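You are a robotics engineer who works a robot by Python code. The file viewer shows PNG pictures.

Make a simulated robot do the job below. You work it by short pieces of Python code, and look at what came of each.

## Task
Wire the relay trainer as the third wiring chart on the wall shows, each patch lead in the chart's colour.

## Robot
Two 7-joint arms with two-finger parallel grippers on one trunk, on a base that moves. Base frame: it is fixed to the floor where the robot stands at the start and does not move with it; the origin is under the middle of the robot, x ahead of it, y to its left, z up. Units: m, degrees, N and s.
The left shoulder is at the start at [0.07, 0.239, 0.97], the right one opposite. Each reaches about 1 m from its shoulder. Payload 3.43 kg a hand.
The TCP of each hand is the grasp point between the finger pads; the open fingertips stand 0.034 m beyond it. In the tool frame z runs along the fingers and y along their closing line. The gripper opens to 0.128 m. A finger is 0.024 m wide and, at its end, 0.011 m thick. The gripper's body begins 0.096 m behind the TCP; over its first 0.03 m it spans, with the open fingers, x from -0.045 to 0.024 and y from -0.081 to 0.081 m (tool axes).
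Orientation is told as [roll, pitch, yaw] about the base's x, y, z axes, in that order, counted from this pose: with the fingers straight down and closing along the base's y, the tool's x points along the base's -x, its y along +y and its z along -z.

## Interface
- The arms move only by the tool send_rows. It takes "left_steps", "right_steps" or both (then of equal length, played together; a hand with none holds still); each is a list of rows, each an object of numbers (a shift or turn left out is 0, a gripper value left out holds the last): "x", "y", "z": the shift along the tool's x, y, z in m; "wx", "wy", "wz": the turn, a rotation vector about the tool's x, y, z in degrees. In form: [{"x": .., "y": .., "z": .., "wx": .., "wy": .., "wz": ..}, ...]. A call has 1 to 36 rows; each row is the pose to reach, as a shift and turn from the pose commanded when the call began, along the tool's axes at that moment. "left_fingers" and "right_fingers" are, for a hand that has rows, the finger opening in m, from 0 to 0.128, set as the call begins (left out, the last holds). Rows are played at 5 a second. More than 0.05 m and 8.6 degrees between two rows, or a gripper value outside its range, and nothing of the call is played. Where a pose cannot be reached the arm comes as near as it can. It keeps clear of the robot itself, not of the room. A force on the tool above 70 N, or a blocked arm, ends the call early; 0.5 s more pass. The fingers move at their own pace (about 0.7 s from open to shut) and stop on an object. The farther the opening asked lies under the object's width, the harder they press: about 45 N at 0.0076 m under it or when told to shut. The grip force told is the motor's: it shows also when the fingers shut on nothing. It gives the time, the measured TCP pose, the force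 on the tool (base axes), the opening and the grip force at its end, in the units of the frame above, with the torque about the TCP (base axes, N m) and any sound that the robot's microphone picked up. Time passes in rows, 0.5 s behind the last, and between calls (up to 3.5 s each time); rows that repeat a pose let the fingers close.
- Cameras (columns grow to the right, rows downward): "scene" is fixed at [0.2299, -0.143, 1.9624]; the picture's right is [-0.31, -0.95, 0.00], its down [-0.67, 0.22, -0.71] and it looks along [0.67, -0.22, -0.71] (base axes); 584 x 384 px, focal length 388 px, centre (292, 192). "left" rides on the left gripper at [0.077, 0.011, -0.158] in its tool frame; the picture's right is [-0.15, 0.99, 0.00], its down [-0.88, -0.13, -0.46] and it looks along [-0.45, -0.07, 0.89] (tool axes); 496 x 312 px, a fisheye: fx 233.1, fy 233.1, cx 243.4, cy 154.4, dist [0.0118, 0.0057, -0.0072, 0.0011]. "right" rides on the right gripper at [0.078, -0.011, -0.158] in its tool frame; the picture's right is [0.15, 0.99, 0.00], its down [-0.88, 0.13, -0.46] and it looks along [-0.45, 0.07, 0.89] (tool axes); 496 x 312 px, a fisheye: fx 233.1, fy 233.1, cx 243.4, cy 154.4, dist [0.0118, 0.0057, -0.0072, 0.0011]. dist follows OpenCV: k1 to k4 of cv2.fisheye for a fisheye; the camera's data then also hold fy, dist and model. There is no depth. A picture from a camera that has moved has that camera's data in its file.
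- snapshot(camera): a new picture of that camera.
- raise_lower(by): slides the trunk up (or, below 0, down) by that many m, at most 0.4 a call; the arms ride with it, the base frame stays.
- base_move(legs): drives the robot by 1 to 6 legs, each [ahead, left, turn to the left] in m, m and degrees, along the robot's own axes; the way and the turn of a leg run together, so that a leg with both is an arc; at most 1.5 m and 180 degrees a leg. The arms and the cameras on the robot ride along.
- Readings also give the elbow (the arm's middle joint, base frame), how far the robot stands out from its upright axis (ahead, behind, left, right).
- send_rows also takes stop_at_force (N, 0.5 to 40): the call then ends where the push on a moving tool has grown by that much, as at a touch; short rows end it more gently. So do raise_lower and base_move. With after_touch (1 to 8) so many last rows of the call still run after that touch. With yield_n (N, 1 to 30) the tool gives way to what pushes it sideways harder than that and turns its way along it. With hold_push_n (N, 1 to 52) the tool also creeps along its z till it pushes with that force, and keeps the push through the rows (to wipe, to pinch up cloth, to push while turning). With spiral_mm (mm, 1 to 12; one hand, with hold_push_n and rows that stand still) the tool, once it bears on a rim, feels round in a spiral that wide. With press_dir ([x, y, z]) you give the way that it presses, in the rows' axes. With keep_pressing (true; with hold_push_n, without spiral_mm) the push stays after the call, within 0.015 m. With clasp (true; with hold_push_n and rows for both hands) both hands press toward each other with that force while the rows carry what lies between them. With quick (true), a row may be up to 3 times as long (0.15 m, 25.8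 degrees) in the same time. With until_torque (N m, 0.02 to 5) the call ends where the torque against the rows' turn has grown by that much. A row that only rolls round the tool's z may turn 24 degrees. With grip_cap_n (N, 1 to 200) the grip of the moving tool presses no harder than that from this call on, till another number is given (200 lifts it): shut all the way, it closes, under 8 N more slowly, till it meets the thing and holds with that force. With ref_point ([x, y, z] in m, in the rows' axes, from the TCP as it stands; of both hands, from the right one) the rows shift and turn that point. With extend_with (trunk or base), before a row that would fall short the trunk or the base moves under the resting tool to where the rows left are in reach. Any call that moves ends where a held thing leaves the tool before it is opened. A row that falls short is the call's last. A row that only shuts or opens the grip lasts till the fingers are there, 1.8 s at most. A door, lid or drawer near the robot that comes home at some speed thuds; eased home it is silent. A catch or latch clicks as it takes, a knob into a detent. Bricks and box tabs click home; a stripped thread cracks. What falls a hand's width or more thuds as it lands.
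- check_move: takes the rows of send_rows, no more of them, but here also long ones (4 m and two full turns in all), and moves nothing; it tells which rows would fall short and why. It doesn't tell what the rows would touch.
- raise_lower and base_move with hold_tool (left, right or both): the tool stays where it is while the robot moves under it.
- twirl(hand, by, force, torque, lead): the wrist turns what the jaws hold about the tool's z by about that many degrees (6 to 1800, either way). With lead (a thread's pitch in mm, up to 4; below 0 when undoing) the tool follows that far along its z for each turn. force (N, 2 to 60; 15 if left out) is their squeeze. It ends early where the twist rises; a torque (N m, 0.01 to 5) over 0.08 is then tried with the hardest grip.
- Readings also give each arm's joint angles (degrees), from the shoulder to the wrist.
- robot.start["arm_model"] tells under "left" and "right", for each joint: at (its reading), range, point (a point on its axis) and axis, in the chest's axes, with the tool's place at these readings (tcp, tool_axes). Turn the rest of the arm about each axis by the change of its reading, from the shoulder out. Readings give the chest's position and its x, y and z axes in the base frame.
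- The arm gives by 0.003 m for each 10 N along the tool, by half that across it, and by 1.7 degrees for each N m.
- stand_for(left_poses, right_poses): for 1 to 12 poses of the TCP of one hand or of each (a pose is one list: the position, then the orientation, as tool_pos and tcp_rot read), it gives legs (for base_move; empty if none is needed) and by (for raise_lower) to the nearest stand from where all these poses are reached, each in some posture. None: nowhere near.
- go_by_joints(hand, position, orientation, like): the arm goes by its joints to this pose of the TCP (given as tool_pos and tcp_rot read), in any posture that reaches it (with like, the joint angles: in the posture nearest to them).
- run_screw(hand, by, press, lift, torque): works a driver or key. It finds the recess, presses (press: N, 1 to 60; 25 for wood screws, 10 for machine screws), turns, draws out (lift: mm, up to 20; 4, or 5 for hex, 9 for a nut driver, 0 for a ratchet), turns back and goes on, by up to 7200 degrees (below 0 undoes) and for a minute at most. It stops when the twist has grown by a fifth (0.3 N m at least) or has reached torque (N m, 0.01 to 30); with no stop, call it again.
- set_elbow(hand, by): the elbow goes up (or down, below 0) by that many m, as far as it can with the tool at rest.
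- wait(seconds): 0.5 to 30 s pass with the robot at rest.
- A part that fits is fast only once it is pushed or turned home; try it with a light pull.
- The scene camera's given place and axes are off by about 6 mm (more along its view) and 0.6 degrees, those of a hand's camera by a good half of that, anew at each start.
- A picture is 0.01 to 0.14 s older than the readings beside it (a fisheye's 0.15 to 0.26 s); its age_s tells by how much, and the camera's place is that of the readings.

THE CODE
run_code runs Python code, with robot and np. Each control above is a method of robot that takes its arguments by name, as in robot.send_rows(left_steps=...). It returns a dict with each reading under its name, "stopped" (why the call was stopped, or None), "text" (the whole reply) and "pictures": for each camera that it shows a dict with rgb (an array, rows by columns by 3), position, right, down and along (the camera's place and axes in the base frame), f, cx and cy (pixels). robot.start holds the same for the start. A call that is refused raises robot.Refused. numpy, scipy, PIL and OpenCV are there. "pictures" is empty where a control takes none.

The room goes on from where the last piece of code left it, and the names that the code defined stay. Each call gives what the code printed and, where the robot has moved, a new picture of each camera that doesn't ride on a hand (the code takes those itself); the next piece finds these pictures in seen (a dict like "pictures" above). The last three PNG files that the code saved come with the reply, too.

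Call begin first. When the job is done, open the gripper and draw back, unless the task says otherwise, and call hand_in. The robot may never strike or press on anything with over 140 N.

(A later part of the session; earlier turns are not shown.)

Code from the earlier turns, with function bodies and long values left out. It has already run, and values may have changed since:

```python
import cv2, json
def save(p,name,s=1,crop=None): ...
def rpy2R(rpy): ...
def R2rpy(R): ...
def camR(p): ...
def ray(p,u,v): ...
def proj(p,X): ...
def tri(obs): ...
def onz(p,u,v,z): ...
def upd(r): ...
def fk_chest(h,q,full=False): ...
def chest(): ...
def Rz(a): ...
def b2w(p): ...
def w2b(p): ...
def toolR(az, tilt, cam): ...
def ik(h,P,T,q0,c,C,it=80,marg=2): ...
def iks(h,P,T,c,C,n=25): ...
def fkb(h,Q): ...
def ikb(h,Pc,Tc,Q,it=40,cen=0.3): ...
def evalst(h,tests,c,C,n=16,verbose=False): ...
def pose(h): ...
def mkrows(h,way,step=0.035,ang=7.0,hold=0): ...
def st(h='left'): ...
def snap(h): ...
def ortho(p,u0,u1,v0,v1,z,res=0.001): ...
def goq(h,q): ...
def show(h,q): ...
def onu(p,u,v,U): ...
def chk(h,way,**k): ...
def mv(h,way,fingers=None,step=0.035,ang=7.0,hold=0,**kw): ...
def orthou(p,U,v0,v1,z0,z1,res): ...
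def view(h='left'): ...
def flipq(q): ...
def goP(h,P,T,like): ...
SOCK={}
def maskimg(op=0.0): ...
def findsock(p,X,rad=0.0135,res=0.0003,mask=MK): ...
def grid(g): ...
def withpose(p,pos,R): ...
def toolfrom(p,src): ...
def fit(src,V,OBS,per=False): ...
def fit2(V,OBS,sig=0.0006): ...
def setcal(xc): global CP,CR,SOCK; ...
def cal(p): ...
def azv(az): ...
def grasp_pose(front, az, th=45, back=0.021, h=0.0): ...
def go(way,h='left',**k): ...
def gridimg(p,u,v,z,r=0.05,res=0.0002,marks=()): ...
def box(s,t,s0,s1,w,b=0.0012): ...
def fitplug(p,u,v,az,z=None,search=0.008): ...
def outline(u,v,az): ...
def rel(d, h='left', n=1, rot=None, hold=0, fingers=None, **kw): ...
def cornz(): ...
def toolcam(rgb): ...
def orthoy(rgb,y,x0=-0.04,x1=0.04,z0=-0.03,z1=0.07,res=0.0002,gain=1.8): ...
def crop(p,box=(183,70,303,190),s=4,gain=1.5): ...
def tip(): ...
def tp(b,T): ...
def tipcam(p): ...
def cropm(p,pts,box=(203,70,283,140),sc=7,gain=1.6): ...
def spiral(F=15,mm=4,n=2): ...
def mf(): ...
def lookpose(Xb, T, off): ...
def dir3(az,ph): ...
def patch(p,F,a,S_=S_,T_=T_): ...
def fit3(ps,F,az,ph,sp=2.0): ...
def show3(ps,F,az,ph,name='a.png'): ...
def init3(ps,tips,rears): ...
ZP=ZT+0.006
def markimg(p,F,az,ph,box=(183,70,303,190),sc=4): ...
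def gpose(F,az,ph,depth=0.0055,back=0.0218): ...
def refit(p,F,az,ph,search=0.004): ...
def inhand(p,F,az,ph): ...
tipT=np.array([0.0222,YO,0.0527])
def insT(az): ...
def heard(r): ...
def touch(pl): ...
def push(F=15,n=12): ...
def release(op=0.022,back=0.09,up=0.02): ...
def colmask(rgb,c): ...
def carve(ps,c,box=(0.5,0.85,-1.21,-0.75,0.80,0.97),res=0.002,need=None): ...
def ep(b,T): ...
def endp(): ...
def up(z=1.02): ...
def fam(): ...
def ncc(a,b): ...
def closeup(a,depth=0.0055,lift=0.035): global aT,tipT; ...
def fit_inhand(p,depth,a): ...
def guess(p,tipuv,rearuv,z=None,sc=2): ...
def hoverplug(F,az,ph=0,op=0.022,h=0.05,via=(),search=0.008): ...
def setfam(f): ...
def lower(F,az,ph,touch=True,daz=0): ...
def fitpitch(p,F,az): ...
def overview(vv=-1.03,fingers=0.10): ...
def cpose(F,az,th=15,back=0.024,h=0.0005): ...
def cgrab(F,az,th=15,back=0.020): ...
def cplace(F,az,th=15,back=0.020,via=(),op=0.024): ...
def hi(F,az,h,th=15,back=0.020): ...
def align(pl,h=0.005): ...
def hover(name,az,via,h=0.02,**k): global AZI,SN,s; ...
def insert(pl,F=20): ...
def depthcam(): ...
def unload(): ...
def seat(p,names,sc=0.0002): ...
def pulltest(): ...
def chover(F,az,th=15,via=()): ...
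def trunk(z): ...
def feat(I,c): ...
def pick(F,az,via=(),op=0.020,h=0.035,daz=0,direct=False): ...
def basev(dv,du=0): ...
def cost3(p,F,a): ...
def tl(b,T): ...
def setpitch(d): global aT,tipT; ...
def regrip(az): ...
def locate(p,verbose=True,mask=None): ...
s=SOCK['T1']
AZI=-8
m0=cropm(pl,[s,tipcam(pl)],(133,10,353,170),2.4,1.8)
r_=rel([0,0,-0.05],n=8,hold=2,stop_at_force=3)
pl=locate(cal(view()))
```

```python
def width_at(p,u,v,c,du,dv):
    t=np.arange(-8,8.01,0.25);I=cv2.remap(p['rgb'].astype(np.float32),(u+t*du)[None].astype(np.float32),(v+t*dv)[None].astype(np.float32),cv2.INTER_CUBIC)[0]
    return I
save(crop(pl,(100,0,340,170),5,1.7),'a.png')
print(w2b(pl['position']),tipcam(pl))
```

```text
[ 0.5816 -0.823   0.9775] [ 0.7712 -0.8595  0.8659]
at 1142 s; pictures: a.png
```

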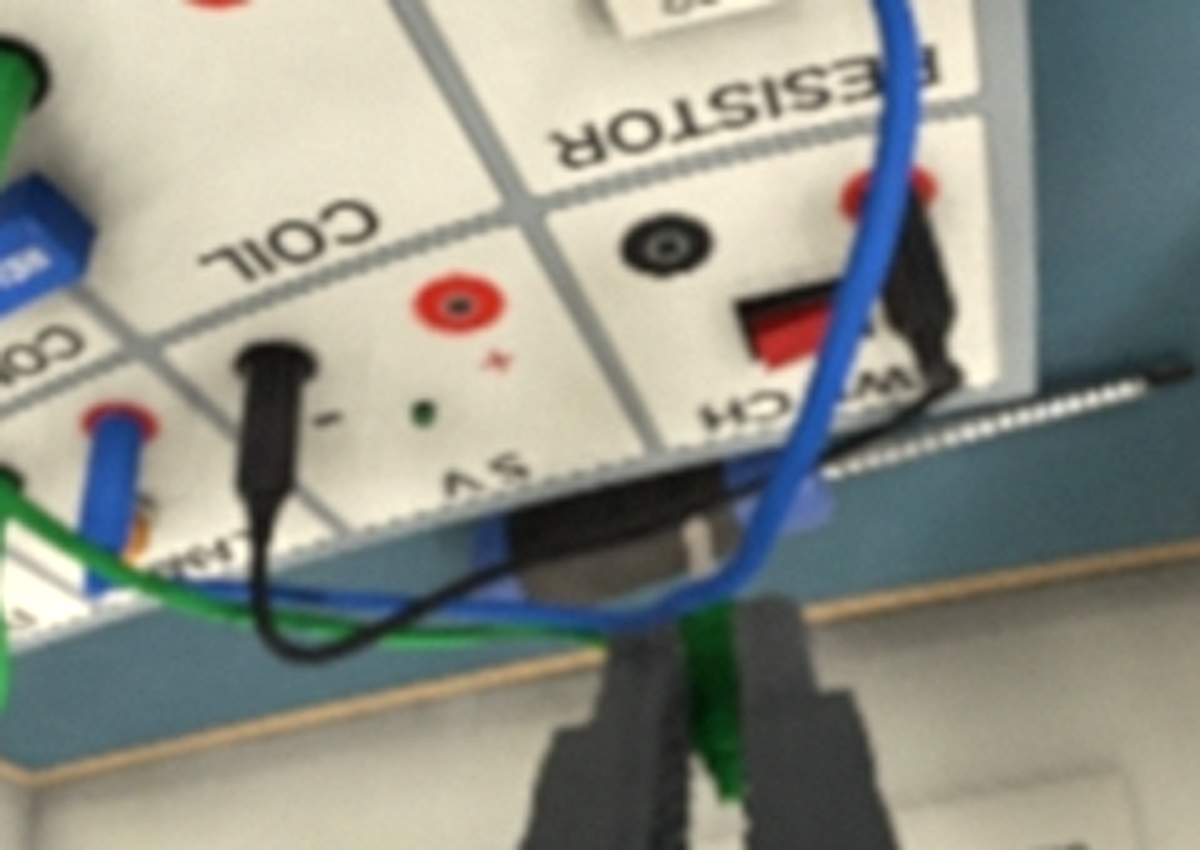

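```python
r_=go([tp([0.755,-0.862,0.925],insT(AZI)),tp([0.695,-0.862,0.93],insT(AZI))],step=0.012,hold=2,stop_at_force=3)
p1=cal(view())
r_=go([tp([0.692,-0.862,0.86],insT(AZI))],step=0.012,hold=2,stop_at_force=3)
p2=cal(view())
save(np.hstack([crop(p1,(100,0,340,170),2.5,1.6),crop(p2,(100,0,340,170),2.5,1.6)]),'a.png')
```

```text
at 1151 s; pictures: scene, a.png
```

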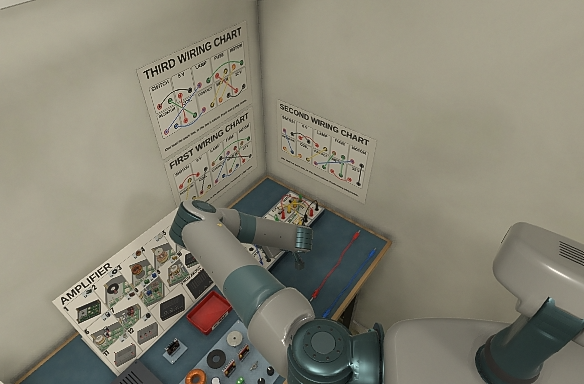

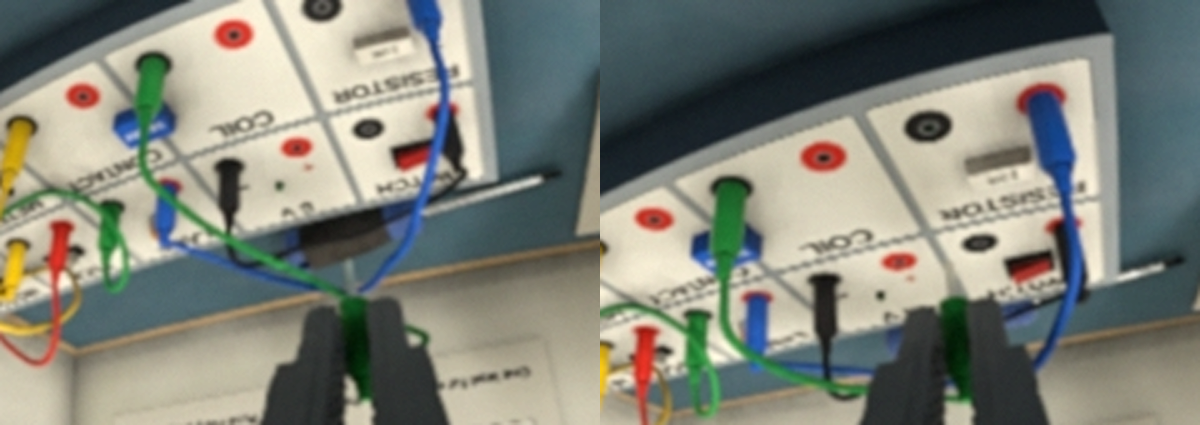

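```python
r_=go([tp([0.70,-0.854,0.852],insT(AZI)),tp(s+[0,0,0.013],insT(AZI))],step=0.008,hold=2,stop_at_force=3)
pl=locate(cal(view()));print(tipcam(pl)-s)
save(cropm(pl,[s,tipcam(pl)],(120,20,340,190),4,1.7),'b.png')
```

```text
locate ['B1', 'T1', 'B2', 'T2', 'B4'] shift mm [-1.4 -1.2 -0.6] rms px 0.07
[-0.0015 -0.0011  0.0148]
at 1154 s; pictures: scene, b.png
```

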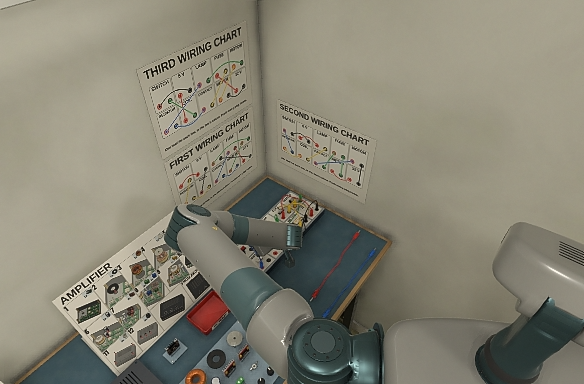

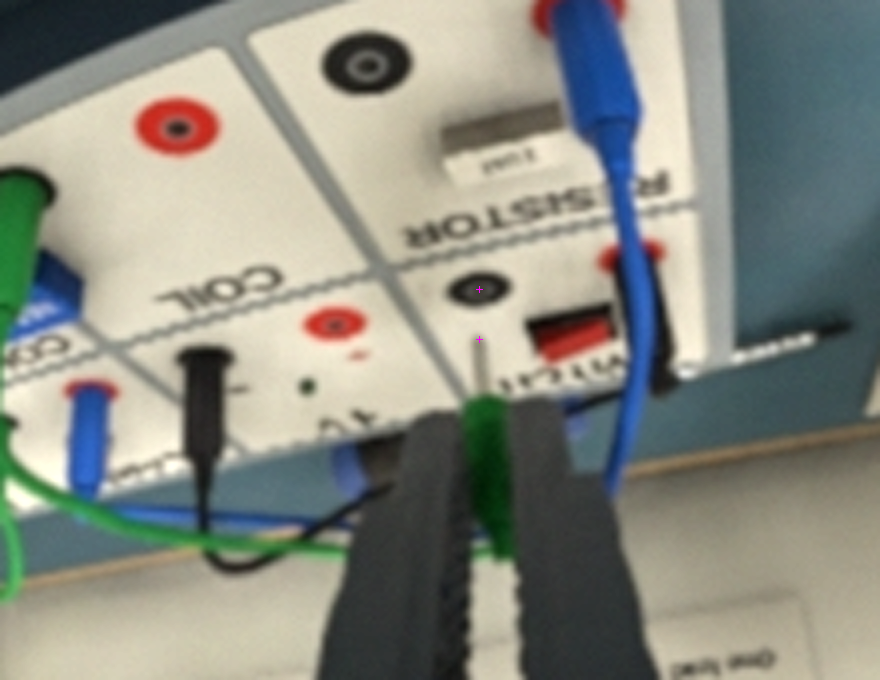

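```python
ok=insert(pl);print(ok)
if ok:
    p=release(op=0.019,back=0.085,up=0.02);pa=locate(p)
    go([(b2w([0.60,-0.87,1.02]),toolR(-10,20,'down')),(b2w([0.70,-0.88,1.02]),toolR(-10,-10,'down'))],hold=2,fingers=0.11);st()
    pb=cal(view());save(np.hstack([crop(pa,(100,0,340,200),2.3,1.4),crop(pb,(120,0,360,200),2.3,1.2)]),'b.png')
```

```text
locate ['B1', 'B2', 'T2', 'B4'] shift mm [1.  0.2 1.3] rms px 0.02
tip-s [ 0.0017 -0.0003  0.0052]
["stopped in row 15 (left hand): the force on the tool changed by as much as was asked; the commanded pose now lies on the row's line, as far along as the tool got"]
locate ['B1', 'B2', 'T2', 'B4'] shift mm [ 0.3 -0.2  0.6] rms px 0.05
touch tip-s [ 0.0008  0.0002 -0.0055] F [1.8 0.1 1.6]
['heard: snap']
locate ['B1', 'B2', 'B4'] shift mm [ 0.2  0.8 -0.2] rms px 0.06
end tip-s [ 0.0007 -0.0001 -0.0166]
pull [ 0.8  0.9 -2. ] depth -0.0173 -> -0.0170, pushed again -0.0169 []
True
[]
locate ['B1', 'B2', 'T2', 'B4'] shift mm [ 0.8  0.1 -0.1] rms px 0.06
left t 1181.4 b [ 0.7016 -0.8787  1.022 ] rpy [-0.1, 10.0, 24.9] F [ 0.3 -0.5  0.6] op 0.11 gf 0.0 q [89.2, 51.5, -102.0, 69.5, 103.2, -82.0, 65.3] el [ 0.63 -0.57  1.32] stop None
at 1181 s; pictures: scene, a.png, b.png
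```

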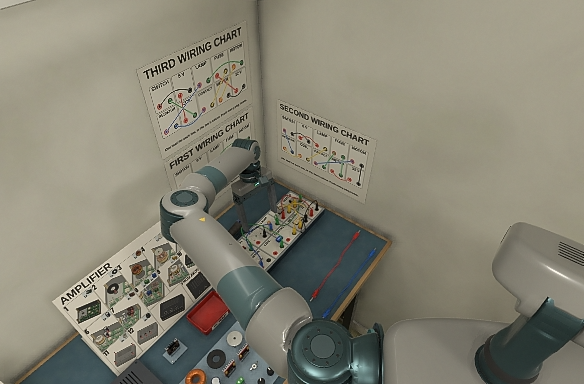

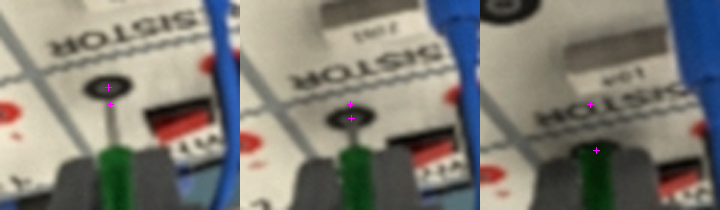

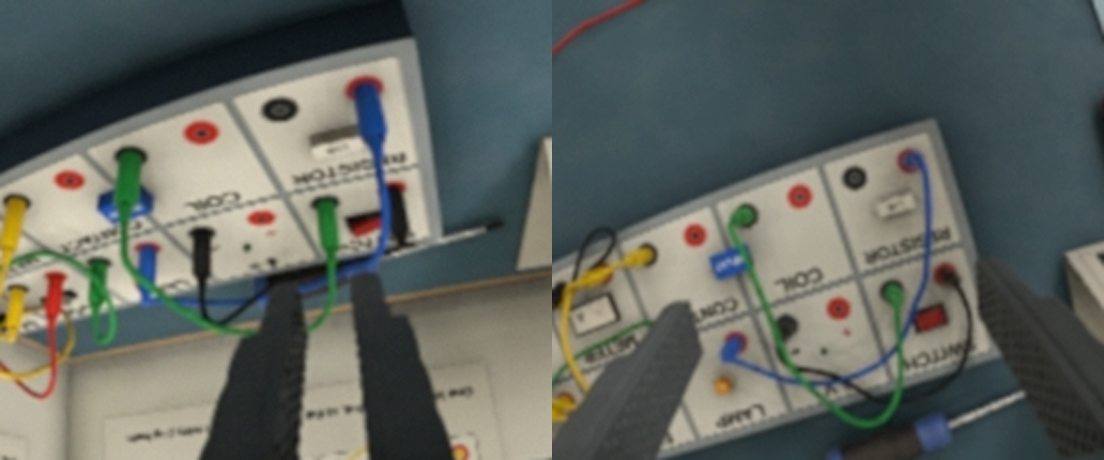

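```python
COL='red'
ok=pick(np.array([0.448,-0.840,ZP]),92,via=[(b2w([0.50,-0.87,1.02]),toolR(130,10,'up'))],h=0.04);print(ok)
if ok:
    pl=hover('B2',-4,[tp([0.48,-0.87,0.89],toolR(110,10,'up')),tp([0.55,-0.89,0.885],toolR(-35,25,'down')),tp([0.60,-0.889,0.865],toolR(-6,44,'down'))])
    save(pl,'l.png',1.6)
```

```text
left t 1185.4 b [ 0.4444 -0.8742  0.8741] rpy [0.3, 45.3, -52.6] F [0.4 0.4 0.4] op 0.0198 gf 0.0 q [75.2, 20.4, -113.0, 67.7, 102.9, -101.4, 19.9] el [ 0.52 -0.76  1.22] stop None
[ 0.4496 -0.8422  0.808 ] 92.0 -2.33
refit [ 0.4492 -0.8425  0.808 ] 93.1 -2.4
touched corner [ 0.4498 -0.8635  0.8027]
front ahead of corner 0.0224  axis above corner 0.0053  y -0.0018 axis [0.707 0.001 0.707]
pitch -4.8
left t 1194.2 b [ 0.4505 -0.8757  0.8681] rpy [-0.1, 45.0, -52.1] F [-0.   0.5 -0.1] op 0.0097 gf 44.8 q [74.8, 20.3, -113.0, 65.7, 102.9, -101.1, 18.6] el [ 0.52 -0.76  1.21] stop None
in hand: front 22.4 cost -2.00
[0.019  0.0016 0.0535]
True
left t 1199.8 b [ 0.6216 -0.8892  0.9095] rpy [0.0, -45.3, 31.0] F [-0.5  0.3  0.5] op 0.0097 gf 44.7 q [73.7, 43.0, -108.5, 103.7, 32.9, -93.0, 130.4] el [ 0.6  -0.62  1.23] stop None
locate ['B1', 'B2', 'B4'] shift mm [ 0.1 -0.3 -0.4] rms px 0.07
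tip-s [-0.0001 -0.0005  0.0211]
at 1200 s; pictures: scene, a.png, l.png
```

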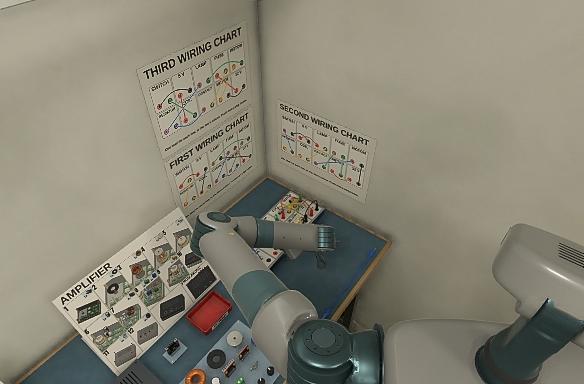

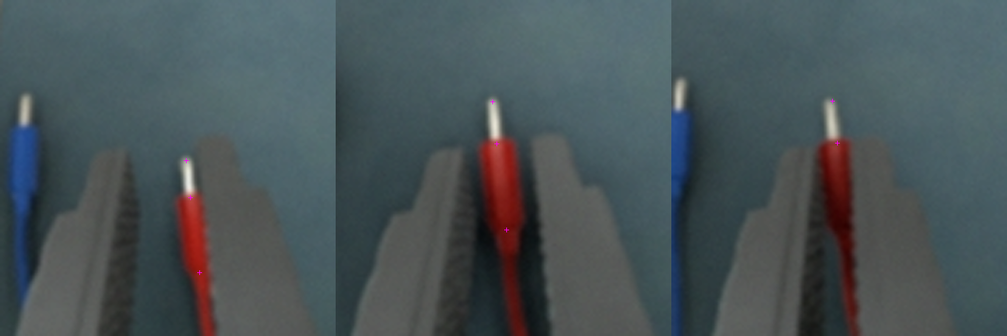

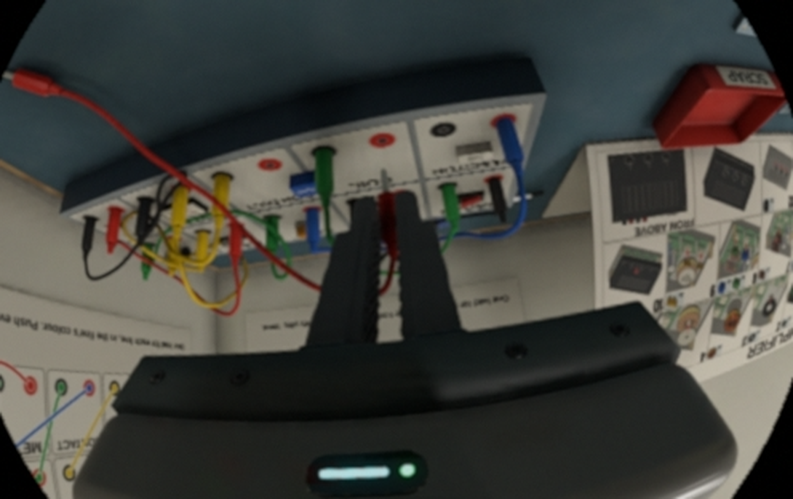

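```python
tipT[1]=0.0011
ok=insert(pl);print(ok)
if ok:
    p=release(op=0.019)
    setfam(1)
    go([lookpose([0.53,-1.06,ZP],toolR(-110,20,'up'),[0.035,0,0.14])],hold=2);st()
    pc=cal(view())
    save(gridimg(pc,0.54,-1.04,ZP,0.13,0.0004),'b.png')
```

```text
locate ['B1', 'B4'] shift mm [0.5 0.  0.6] rms px 0.02
tip-s [ 0.0015 -0.0005  0.0054]
["stopped in row 15 (left hand): the force on the tool changed by as much as was asked; the commanded pose now lies on the row's line, as far along as the tool got"]
locate ['B1', 'B4'] shift mm [-0.5  0.1 -0.6] rms px 0.05
touch tip-s [-0.001   0.0004 -0.0051] F [ 0.3  0.1 -0.3]
['heard: snap']
locate ['B1', 'B4'] shift mm [0.2 0.8 0.5] rms px 0.03
end tip-s [-0.0007  0.0004 -0.0159]
pull [-0.  -0.9 -1.9] depth -0.0158 -> -0.0158, pushed again -0.0158 []
True
[]
left t 1236.7 b [ 0.471  -0.9505  1.0809] rpy [-45.1, 0.1, 20.1] F [ 0.2 -0.   1.1] op 0.0186 gf 0.1 q [96.6, 62.0, -113.0, 122.0, -117.1, 31.3, -61.8] el [ 0.64 -0.49  1.34] stop None
left t 1240.0 b [ 0.556  -0.9834  0.9257] rpy [-0.1, 19.9, 105.0] F [ 0.4 -0.   0. ] op 0.0186 gf 0.1 q [81.8, 47.5, -106.4, 89.9, -93.3, 47.8, -7.6] el [ 0.63 -0.6   1.28] stop None
at 1240 s; pictures: scene, a.png, b.png
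```

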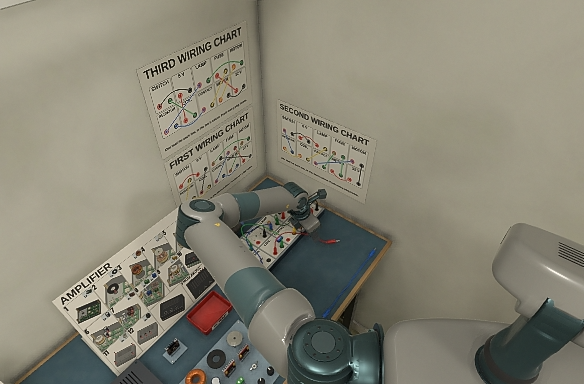

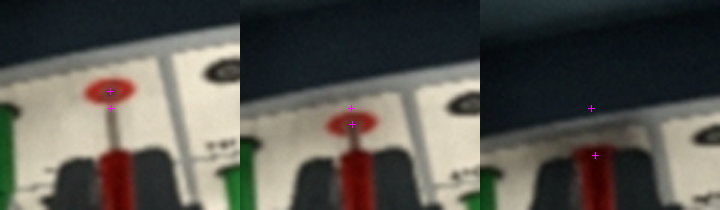

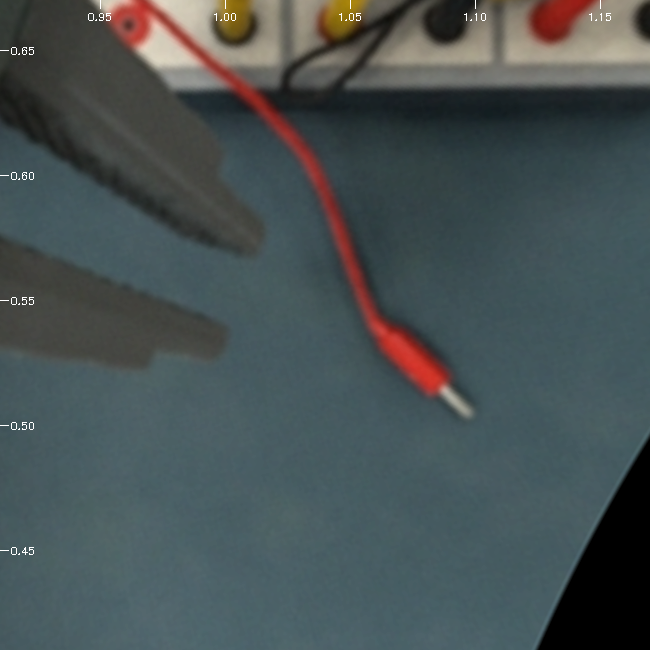

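```python
F,az,c_=refit(pc,np.array([0.515,-1.087,ZP]),-134,0,0.004);print(F,az,c_)
P,T=gpose(F,az+21,0)
go([(P+[0,0,0.12],T),(P+[0,0,0.04],T)],fingers=0.028,hold=2);st()
p=cal(view());F,az,c_=refit(p,F,az,0,0.008);print(F,az,c_)
F,az,p,t,a,tch=lower(F,az,0,daz=21);m1=markimg(p,F,az,0);pt=fitpitch(p,F,az)[2];print(pt)
if tch and abs(pt)<8:
    m2=closeup(a);save(np.hstack([m1,m2]),'a.png',0.8)
else: save(m1,'a.png')
```

```text
[ 0.5155 -1.0862  0.808 ] -135.419532564386 -2.376154011576696
left t 1242.0 b [ 0.5312 -1.0539  0.8747] rpy [-0.1, 44.8, 100.2] F [-0.6  0.8  0. ] op 0.0277 gf 0.0 q [63.1, 44.2, -90.9, 77.3, -75.4, 26.8, -40.9] el [ 0.6  -0.6   1.18] stop None
[ 0.5134 -1.0841  0.808 ] -136.12469622274278 -2.3439965562984795
refit [ 0.5154 -1.0856  0.808 ] -135.9 -2.29
touched corner [ 0.5338 -1.072   0.8016]
front ahead of corner 0.0200  axis above corner 0.0064  y 0.0092 axis [0.658 0.345 0.669]
-2.965618895409812
left t 1250.9 b [ 0.5383 -1.0603  0.8656] rpy [-0.1, 45.1, 99.7] F [-0.5  0.8  0.2] op 0.0099 gf 44.7 q [61.2, 43.1, -88.0, 74.2, -73.1, 28.4, -45.7] el [ 0.59 -0.6   1.17] stop None
in hand: front 20.8 cost -2.00
[0.0177 0.0016 0.0525]
at 1251 s; pictures: scene, a.png
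```

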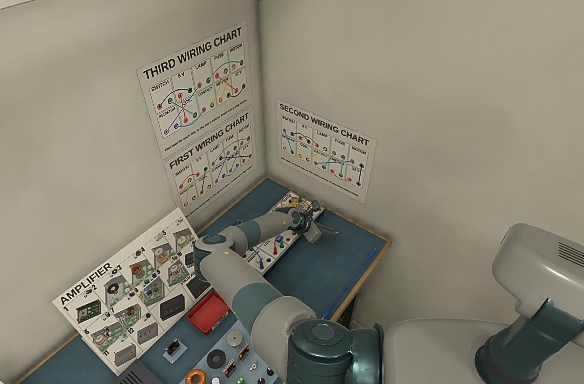

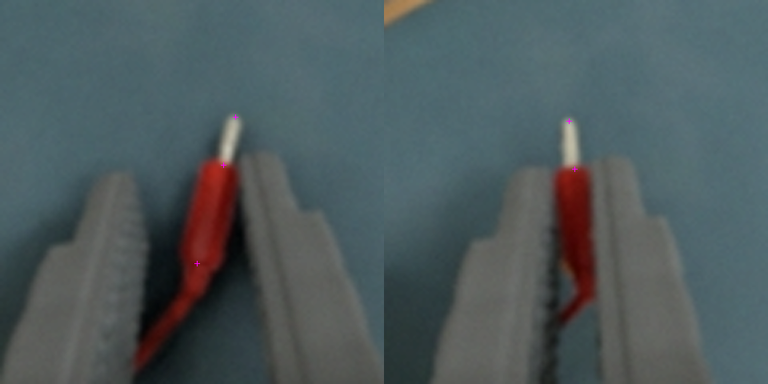

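```python
s=SOCK['T2'];SN='T2';AZI=-3
go([tp([0.53,-1.04,0.90],toolR(-130,10,'up')),tp([0.58,-0.96,0.97],toolR(15,25,'down')),tp([0.68,-0.90,0.98],toolR(0,43,'down')),tp([0.81,-0.885,0.97],insT(AZI))],step=0.02,ang=6,hold=1,stop_at_force=None) if False else None
go([tp([0.53,-1.04,0.90],toolR(-130,10,'up')),tp([0.58,-0.96,0.97],toolR(15,25,'down')),tp([0.68,-0.90,0.98],toolR(0,43,'down')),tp([0.80,-0.885,0.965],insT(AZI))],step=0.02,ang=6,hold=1)
go([tp([0.72,-0.886,0.95],insT(AZI)),tp([0.712,-0.886,0.885],insT(AZI))],step=0.012,hold=2,stop_at_force=3);st()
pl=locate(cal(view()));save(pl,'l.png',2)
```

```text
left t 1263.7 b [ 0.687  -0.8872  0.9334] rpy [0.2, -44.8, 31.5] F [-0.6 -0.5 -0.7] op 0.0099 gf 45.2 q [87.9, 43.8, -124.8, 99.2, -138.9, 80.3, -48.6] el [ 0.62 -0.62  1.3 ] stop None
locate ['T2', 'B4'] shift mm [0.5 1.3 0.5] rms px 0.06
at 1264 s; pictures: scene, l.png
```

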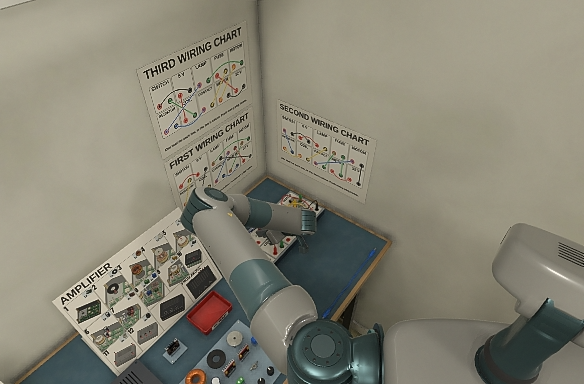

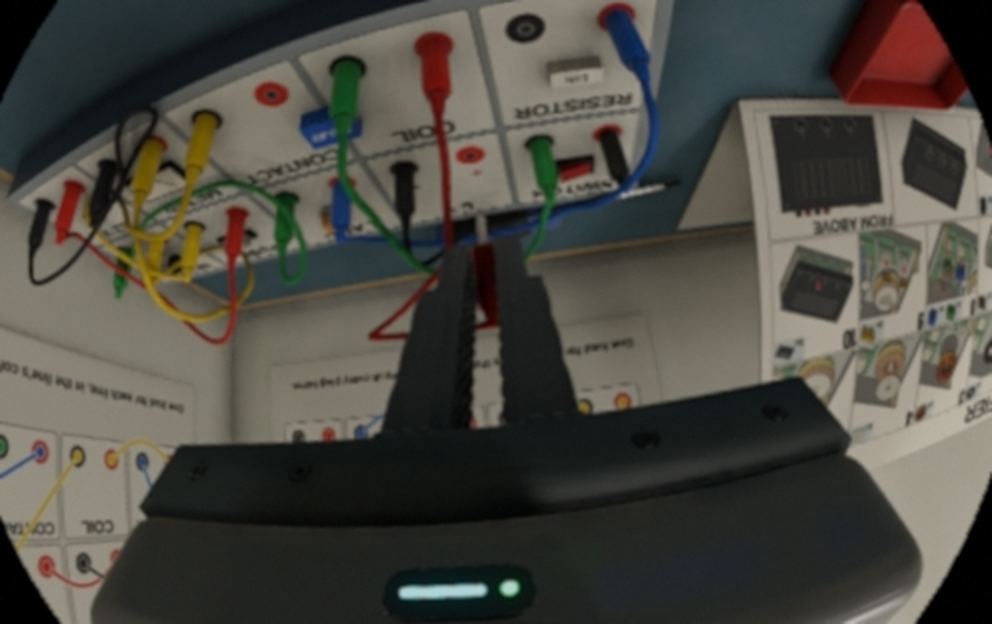

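```python
r_=rel(s+[0,0,0.014]-tipcam(pl),n=8,hold=2,stop_at_force=3);print(heard(r_))
pl=locate(cal(view()));print(tipcam(pl)-s)
save(cropm(pl,[s,tipcam(pl)],(140,20,340,190),4,1.7),'b.png')
```

```text
[]
locate ['B1', 'T2', 'B4'] shift mm [0.6 0.3 0.6] rms px 0.12
[ 0.001  -0.0015  0.0137]
at 1266 s; pictures: scene, b.png
```

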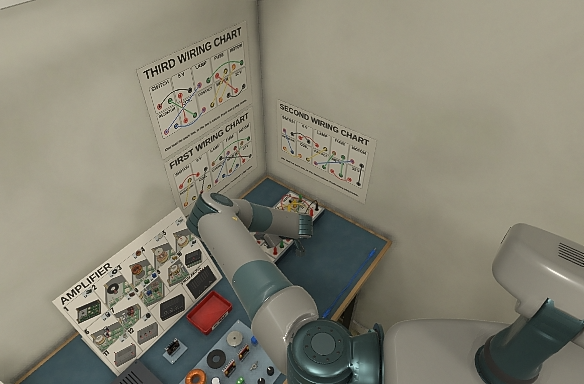

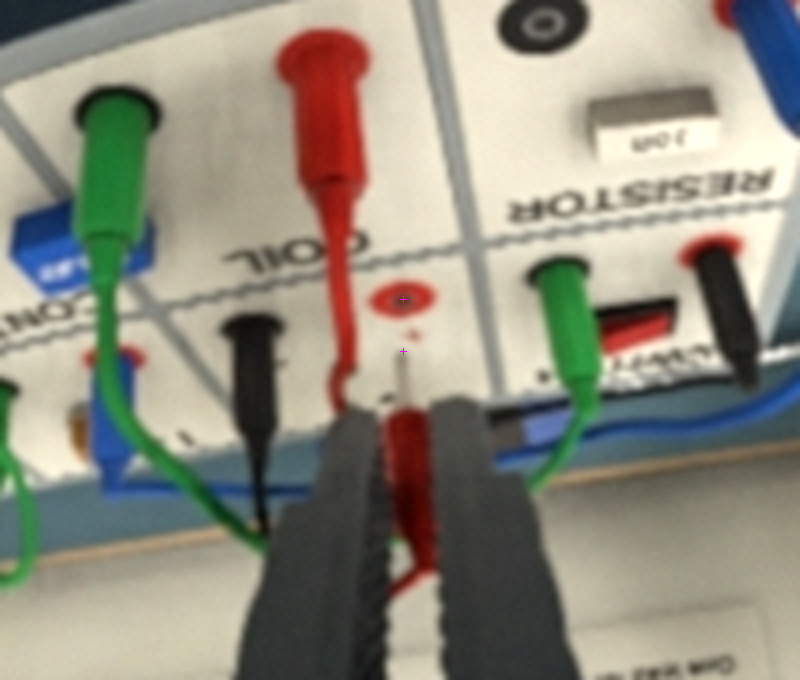

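```python
rel([-0.012,0,0.045],n=6,hold=1)
p1=cal(view())
rel([-0.012,0.022,0],n=4,hold=1,stop_at_force=3)
r_=rel([0,0,-0.047],n=8,hold=1,stop_at_force=3);print(heard(r_))
p2=cal(view())
r_=rel([0,-0.021,0],n=5,hold=1,stop_at_force=3);print(heard(r_))
pl=locate(cal(view()));print(tipcam(pl)-s)
save(np.hstack([crop(q,(170,20,310,190),2.8,1.7) for q in(p1,p2,pl)]),'b.png')
```

```text
[]
[]
locate ['B1', 'B4'] shift mm [0.6 1.6 0.2] rms px 0.02
[-0.0234  0.0018  0.0101]
at 1273 s; pictures: scene, b.png
```

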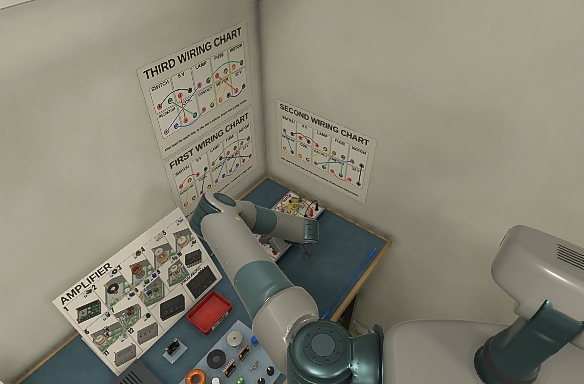

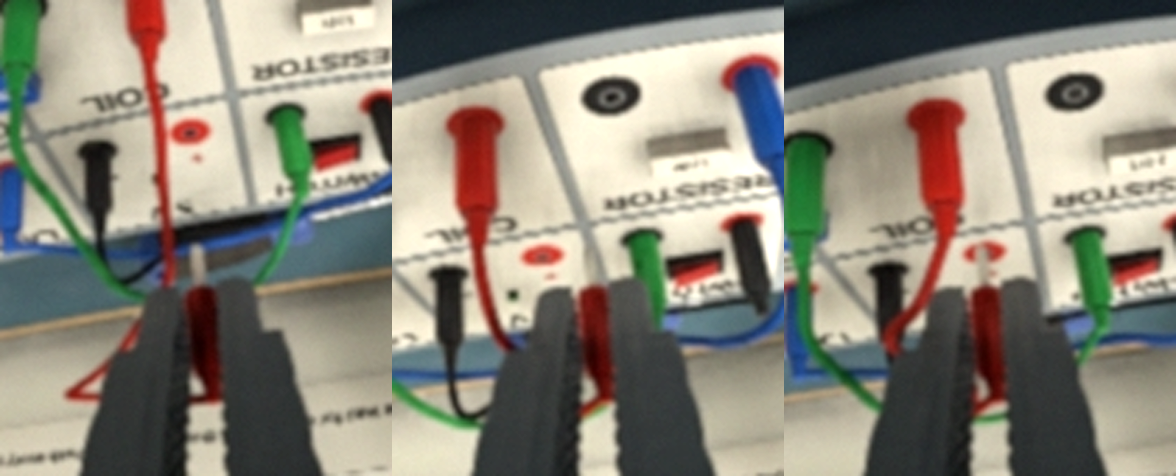

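```python
r_=rel(s+[0,0,0.009]-tipcam(pl),n=6,hold=2,stop_at_force=3);print(heard(r_))
pl=locate(cal(view()));print(tipcam(pl)-s)
ok=insert(pl);print(ok)
if ok:
    p=release(op=0.017,back=0.085,up=0.02);pa=locate(p)
    go([(b2w([0.60,-0.89,1.02]),toolR(0,20,'down')),(b2w([0.70,-0.90,1.03]),toolR(0,-10,'down'))],hold=2,fingers=0.11);st()
    pb=cal(view());save(np.hstack([crop(pa,(100,0,340,200),2.3,1.4),crop(pb,(120,0,360,200),2.3,1.2)]),'b.png')
```

```text
[]
locate ['B1', 'B4'] shift mm [-0.5  0.9  0.2] rms px 0.02
[-0.0002 -0.0024  0.0104]
locate ['B1', 'B4'] shift mm [0.9 1.  0.4] rms px 0.01
tip-s [ 0.0011 -0.      0.0055]
["stopped in row 15 (left hand): the force on the tool changed by as much as was asked; the commanded pose now lies on the row's line, as far along as the tool got"]
locate ['B1', 'B4'] shift mm [0.4 1.  0. ] rms px 0.02
touch tip-s [-0.0001  0.0007 -0.0059] F [1.  1.5 1.5]
['heard: snap']
locate ['B1', 'B4'] shift mm [ 0.6 -0.3 -0.7] rms px 0.02
end tip-s [-0.0001  0.0007 -0.0171]
pull [ 1.4  2.6 -2.2] depth -0.0171 -> -0.0170, pushed again -0.0171 []
True
[]
locate ['B1', 'B4'] shift mm [ 1.3  0.3 -1.6] rms px 0.1
left t 1304.1 b [ 0.6991 -0.9012  1.0276] rpy [-0.2, 9.8, 34.7] F [-0.   0.5 -0.3] op 0.1094 gf 0.0 q [90.7, 49.6, -103.8, 67.7, -74.8, 80.0, -105.1] el [ 0.63 -0.58  1.33] stop None
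at 1304 s; pictures: scene, a.png, b.png
```

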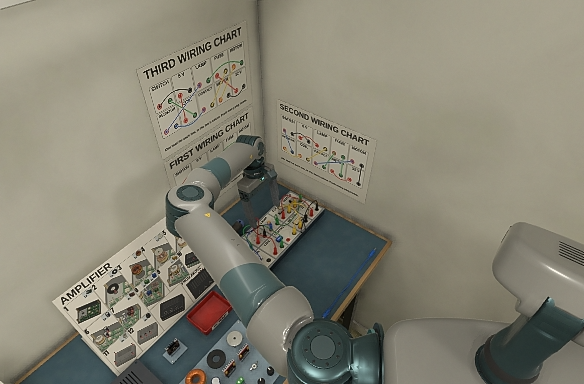

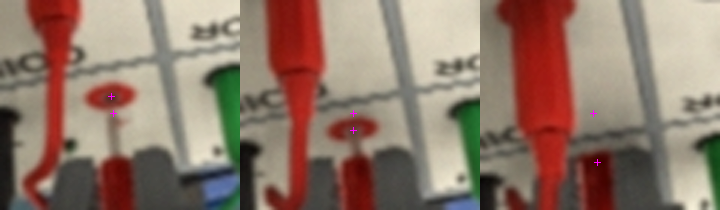

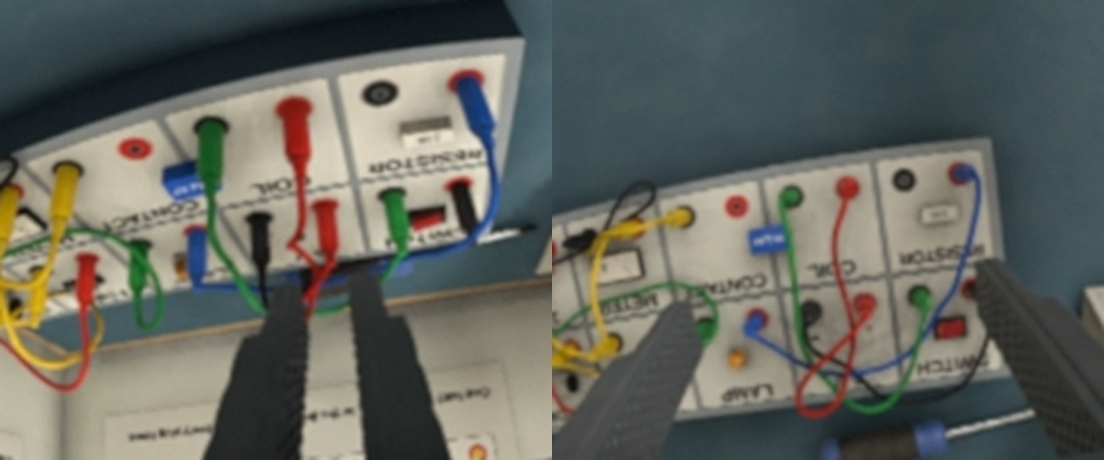

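```python
COL='blue'
setfam(-1)
ok=pick(np.array([0.382,-0.805,ZP]),90,via=[(b2w([0.44,-0.87,1.02]),toolR(120,10,'up'))],h=0.04);print(ok)
if ok:
    pl=hover('B1',-3,[tp([0.43,-0.84,0.89],toolR(110,10,'up')),tp([0.52,-0.85,0.885],toolR(-35,25,'down')),tp([0.59,-0.851,0.865],toolR(-6,44,'down'))])
    save(pl,'l.png',1.6)
```

```text
left t 1311.7 b [ 0.471  -0.949   1.0799] rpy [-45.1, 0.2, 20.0] F [1.2 0.1 0. ] op 0.1094 gf 0.0 q [98.9, 61.4, -116.5, 121.8, 62.0, -29.6, 119.7] el [ 0.64 -0.5   1.36] stop None
left t 1316.3 b [ 0.3786 -0.8395  0.8736] rpy [0.7, 45.2, -54.4] F [ 0.  -0.3  0.7] op 0.0197 gf 0.0 q [81.0, 18.0, -124.9, 82.2, 110.9, -90.0, 29.4] el [ 0.51 -0.78  1.25] stop None
[ 0.3828 -0.804   0.808 ] 89.0 -2.39
refit [ 0.3822 -0.8034  0.808 ] 89.4 -2.37
touched corner [ 0.3788 -0.8251  0.8026]
front ahead of corner 0.0213  axis above corner 0.0054  y 0.0008 axis [ 0.708 -0.007  0.706]
pitch -6.5
left t 1324.7 b [ 0.3779 -0.8386  0.8681] rpy [-0.4, 45.2, -56.2] F [-0.3 -0.5 -0.8] op 0.0097 gf 45.2 q [80.4, 17.8, -124.7, 81.6, 110.4, -90.3, 28.0] el [ 0.51 -0.78  1.25] stop None
in hand: front 22.0 cost -2.09
[0.0188 0.0016 0.0531]
True
left t 1330.8 b [ 0.6256 -0.85    0.9073] rpy [-0.4, -45.1, 32.4] F [-0.  -0.2  0.5] op 0.0097 gf 44.9 q [81.1, 44.4, -122.0, 108.3, 35.3, -88.9, 139.5] el [ 0.62 -0.61  1.27] stop None
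locate ['B1', 'B4'] shift mm [ 0.8  0.7 -0.6] rms px 0.04
tip-s [0.0047 0.0024 0.019 ]
at 1331 s; pictures: scene, a.png, l.png
```

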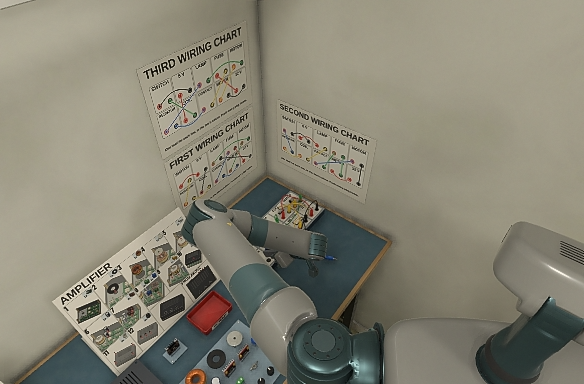

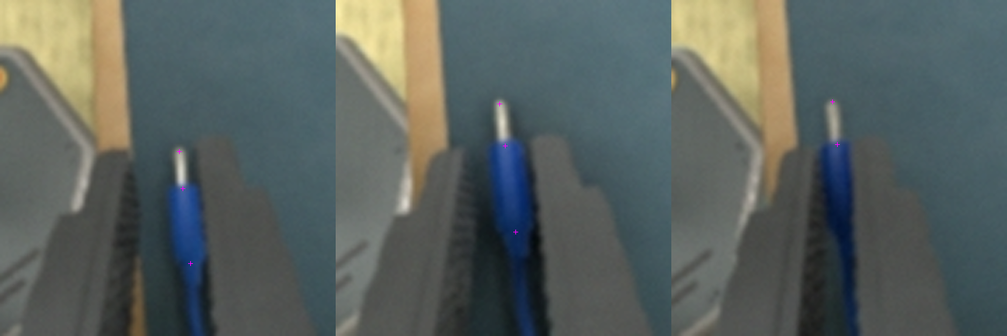

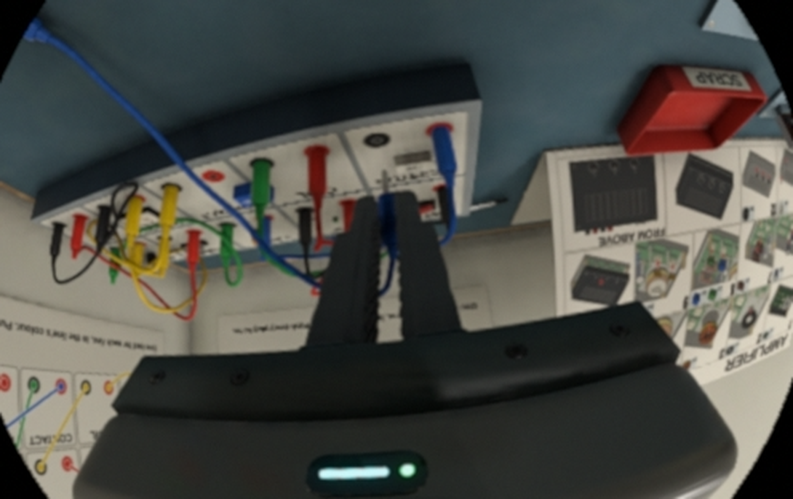

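```python
rel(s+[0,0,0.014]-tipcam(pl),n=3,hold=2);pl=locate(cal(view()));print(tipcam(pl)-s)
ok=insert(pl);print(ok)
if ok:
    p=release(op=0.019)
    setfam(1)
    go([lookpose([0.50,-1.0,ZP],toolR(-110,20,'up'),[0.035,0,0.14])],hold=2);st()
    pc=cal(view())
    save(gridimg(pc,0.52,-0.98,ZP,0.13,0.0004),'b.png')
```

```text
locate ['B1', 'B4'] shift mm [0.4 0.6 0. ] rms px 0.03
[-0.0025 -0.0009  0.0152]
locate ['B4'] shift mm [0.8 0.2 0.8] rms px 0.02
tip-s [-0.0008  0.0001  0.0058]
["stopped in row 10 (left hand): the force on the tool changed by as much as was asked; the commanded pose now lies on the row's line, as far along as the tool got"]
locate ['B4'] shift mm [ 0.1 -0.1 -0.1] rms px 0.02
touch tip-s [ 0.0009 -0.0011  0.0002] F [-0.5 -0.2  1.5]
['the left tool went since the first touch: [-0.0032, -0.0008, -0.0179]', 'heard: snap', 'stopped in row 2 (left hand): it sank and bears again, or is held from two sides; the commanded pose is now the measured one']
locate ['B4'] shift mm [0.4 0.1 0.3] rms px 0.01
end tip-s [ 0.0005  0.0002 -0.0169]
pull [-1.9  1.9 -2.5] depth -0.0168 -> -0.0169, pushed again -0.0176 []
True
[]
left t 1365.2 b [ 0.4693 -0.949   1.0806] rpy [-44.9, 0.2, 19.9] F [-0.8 -0.9 -0.2] op 0.0187 gf 0.0 q [96.7, 62.0, -113.3, 121.8, -116.5, 31.1, -62.3] el [ 0.64 -0.49  1.34] stop None
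left t 1368.4 b [ 0.5287 -0.9251  0.927 ] rpy [-0.1, 20.0, 105.0] F [-0.4  0.   0. ] op 0.0187 gf 0.0 q [80.1, 54.4, -105.6, 102.6, -102.0, 48.3, 0.9] el [ 0.63 -0.54  1.28] stop None
at 1368 s; pictures: scene, a.png, b.png
```

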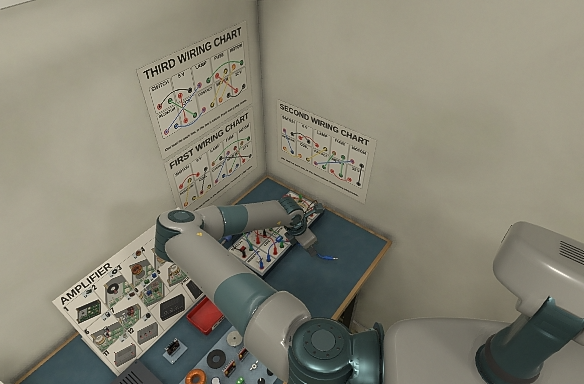

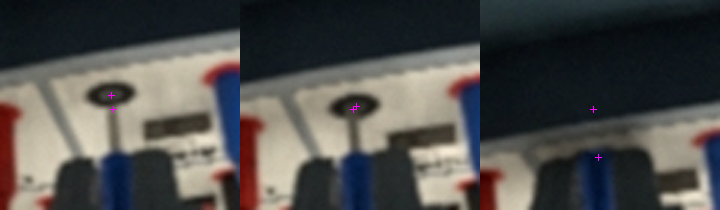

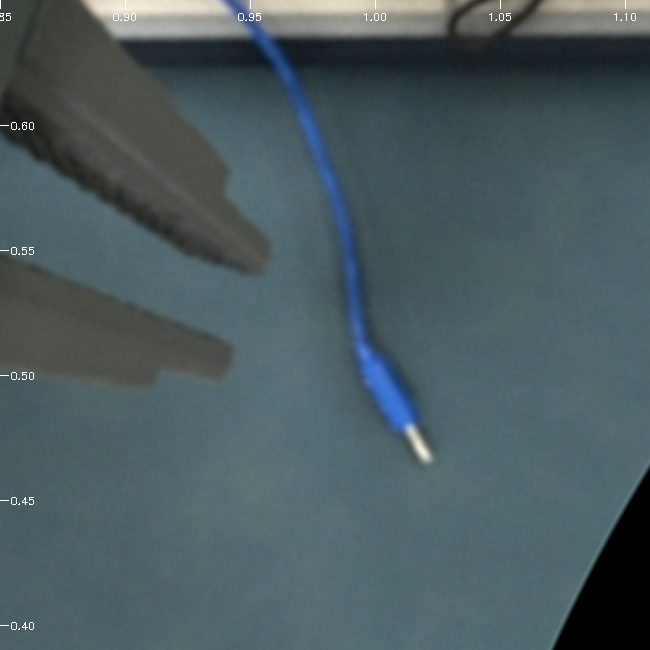

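```python
F,az,c_=refit(pc,np.array([0.479,-1.013,ZP]),-151,0,0.004);print(F,az,c_)
P,T=gpose(F,az+8,0)
go([(P+[0,0,0.12],T),(P+[0,0,0.04],T)],fingers=0.023,hold=2);st()
p=cal(view());F,az,c_=refit(p,F,az,0,0.008);print(F,az,c_)
F,az,p,t,a,tch=lower(F,az,0,daz=8);m1=markimg(p,F,az,0);pt=fitpitch(p,F,az)[2];print(pt)
if tch and abs(pt)<8:
    m2=closeup(a);save(np.hstack([m1,m2]),'a.png',0.8)
else: save(m1,'a.png')
```

```text
[ 0.4799 -1.0131  0.808 ] -150.71137290587265 -2.3636816115177024
left t 1370.8 b [ 0.5088 -0.9939  0.8741] rpy [0.3, 45.3, 72.6] F [ 0.4 -0.4 -0.3] op 0.0224 gf 0.1 q [60.6, 45.0, -86.2, 71.4, -55.2, 49.3, -81.9] el [ 0.6  -0.59  1.18] stop None
[ 0.4821 -1.0117  0.808 ] -151.49880485207035 -2.369507538910213
refit [ 0.4828 -1.0112  0.808 ] -151.6 -2.32
touched corner [ 0.5028 -1.0028  0.802 ]
front ahead of corner 0.0221  axis above corner 0.0060  y 0.0028 axis [0.703 0.136 0.698]
-1.3553938123770077
left t 1378.8 b [ 0.5131 -0.996   0.868 ] rpy [-0.3, 44.8, 71.2] F [ 0.2 -0.2 -0.4] op 0.0098 gf 44.7 q [60.0, 44.2, -85.2, 69.5, -55.8, 50.8, -83.5] el [ 0.6  -0.59  1.17] stop None
in hand: front 25.0 cost -1.95
[0.021  0.0016 0.0552]
at 1379 s; pictures: scene, a.png
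```

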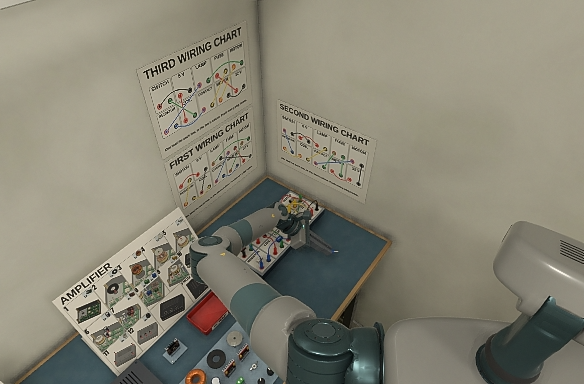

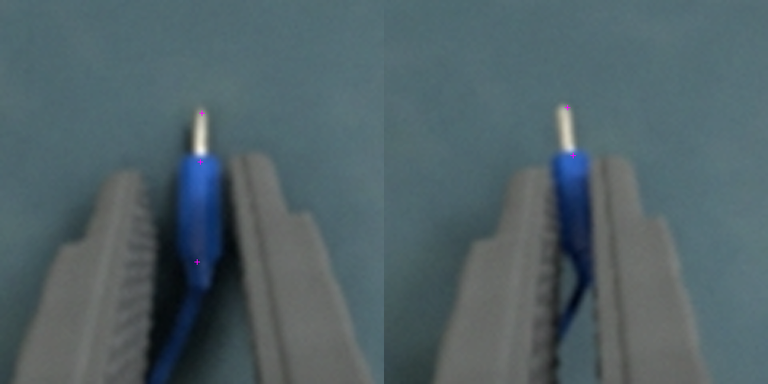

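```python
tipT[1]=0.001
s=SOCK['B4'];SN='B4';AZI=-2
go([tp([0.50,-1.01,0.89],toolR(-150,10,'up')),tp([0.56,-1.02,0.91],toolR(10,25,'down')),tp([0.60,-1.0,0.90],toolR(0,43,'down')),tp([0.625,-0.966,0.862],insT(AZI))],step=0.02,ang=6,hold=2);st()
pl=locate(cal(view()));save(pl,'l.png',2)
```

```text
left t 1383.6 b [ 0.6009 -0.965   0.9121] rpy [0.4, -45.1, 32.7] F [0.5 0.6 0. ] op 0.0098 gf 44.9 q [85.5, 27.8, -125.6, 91.4, -132.0, 83.7, -41.3] el [ 0.56 -0.73  1.29] stop None
no sockets
at 1384 s; pictures: scene, l.png
```

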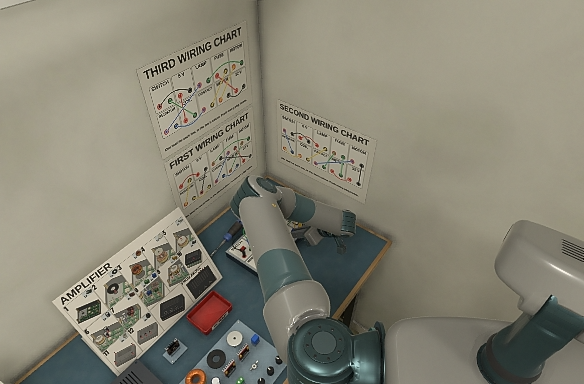

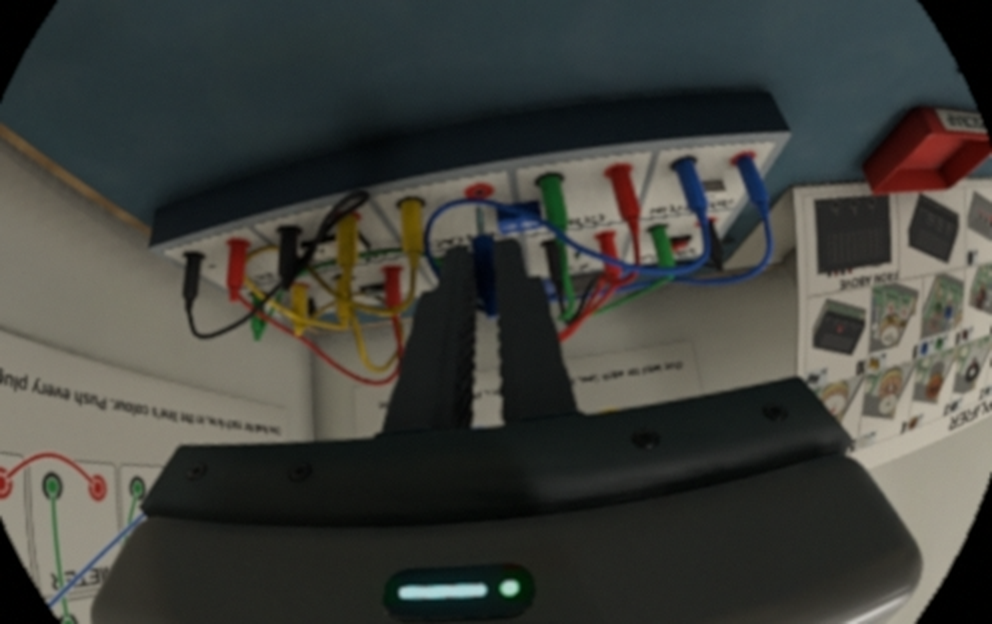

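```python
r_=rel(s+[0.006,0,0.026]-tipcam(pl),n=6,hold=1,stop_at_force=3)
r_=rel([-0.006,0,-0.006],n=3,hold=2,stop_at_force=3)
pl=locate(cal(view()));print(tipcam(pl)-s)
save(cropm(pl,[s,tipcam(pl)],(160,40,320,170),5,1.8),'b.png')
```

```text
locate ['B4'] shift mm [0.8 1.3 0.3] rms px 0.03
[0.0001 0.0012 0.0242]
at 1387 s; pictures: scene, b.png
```

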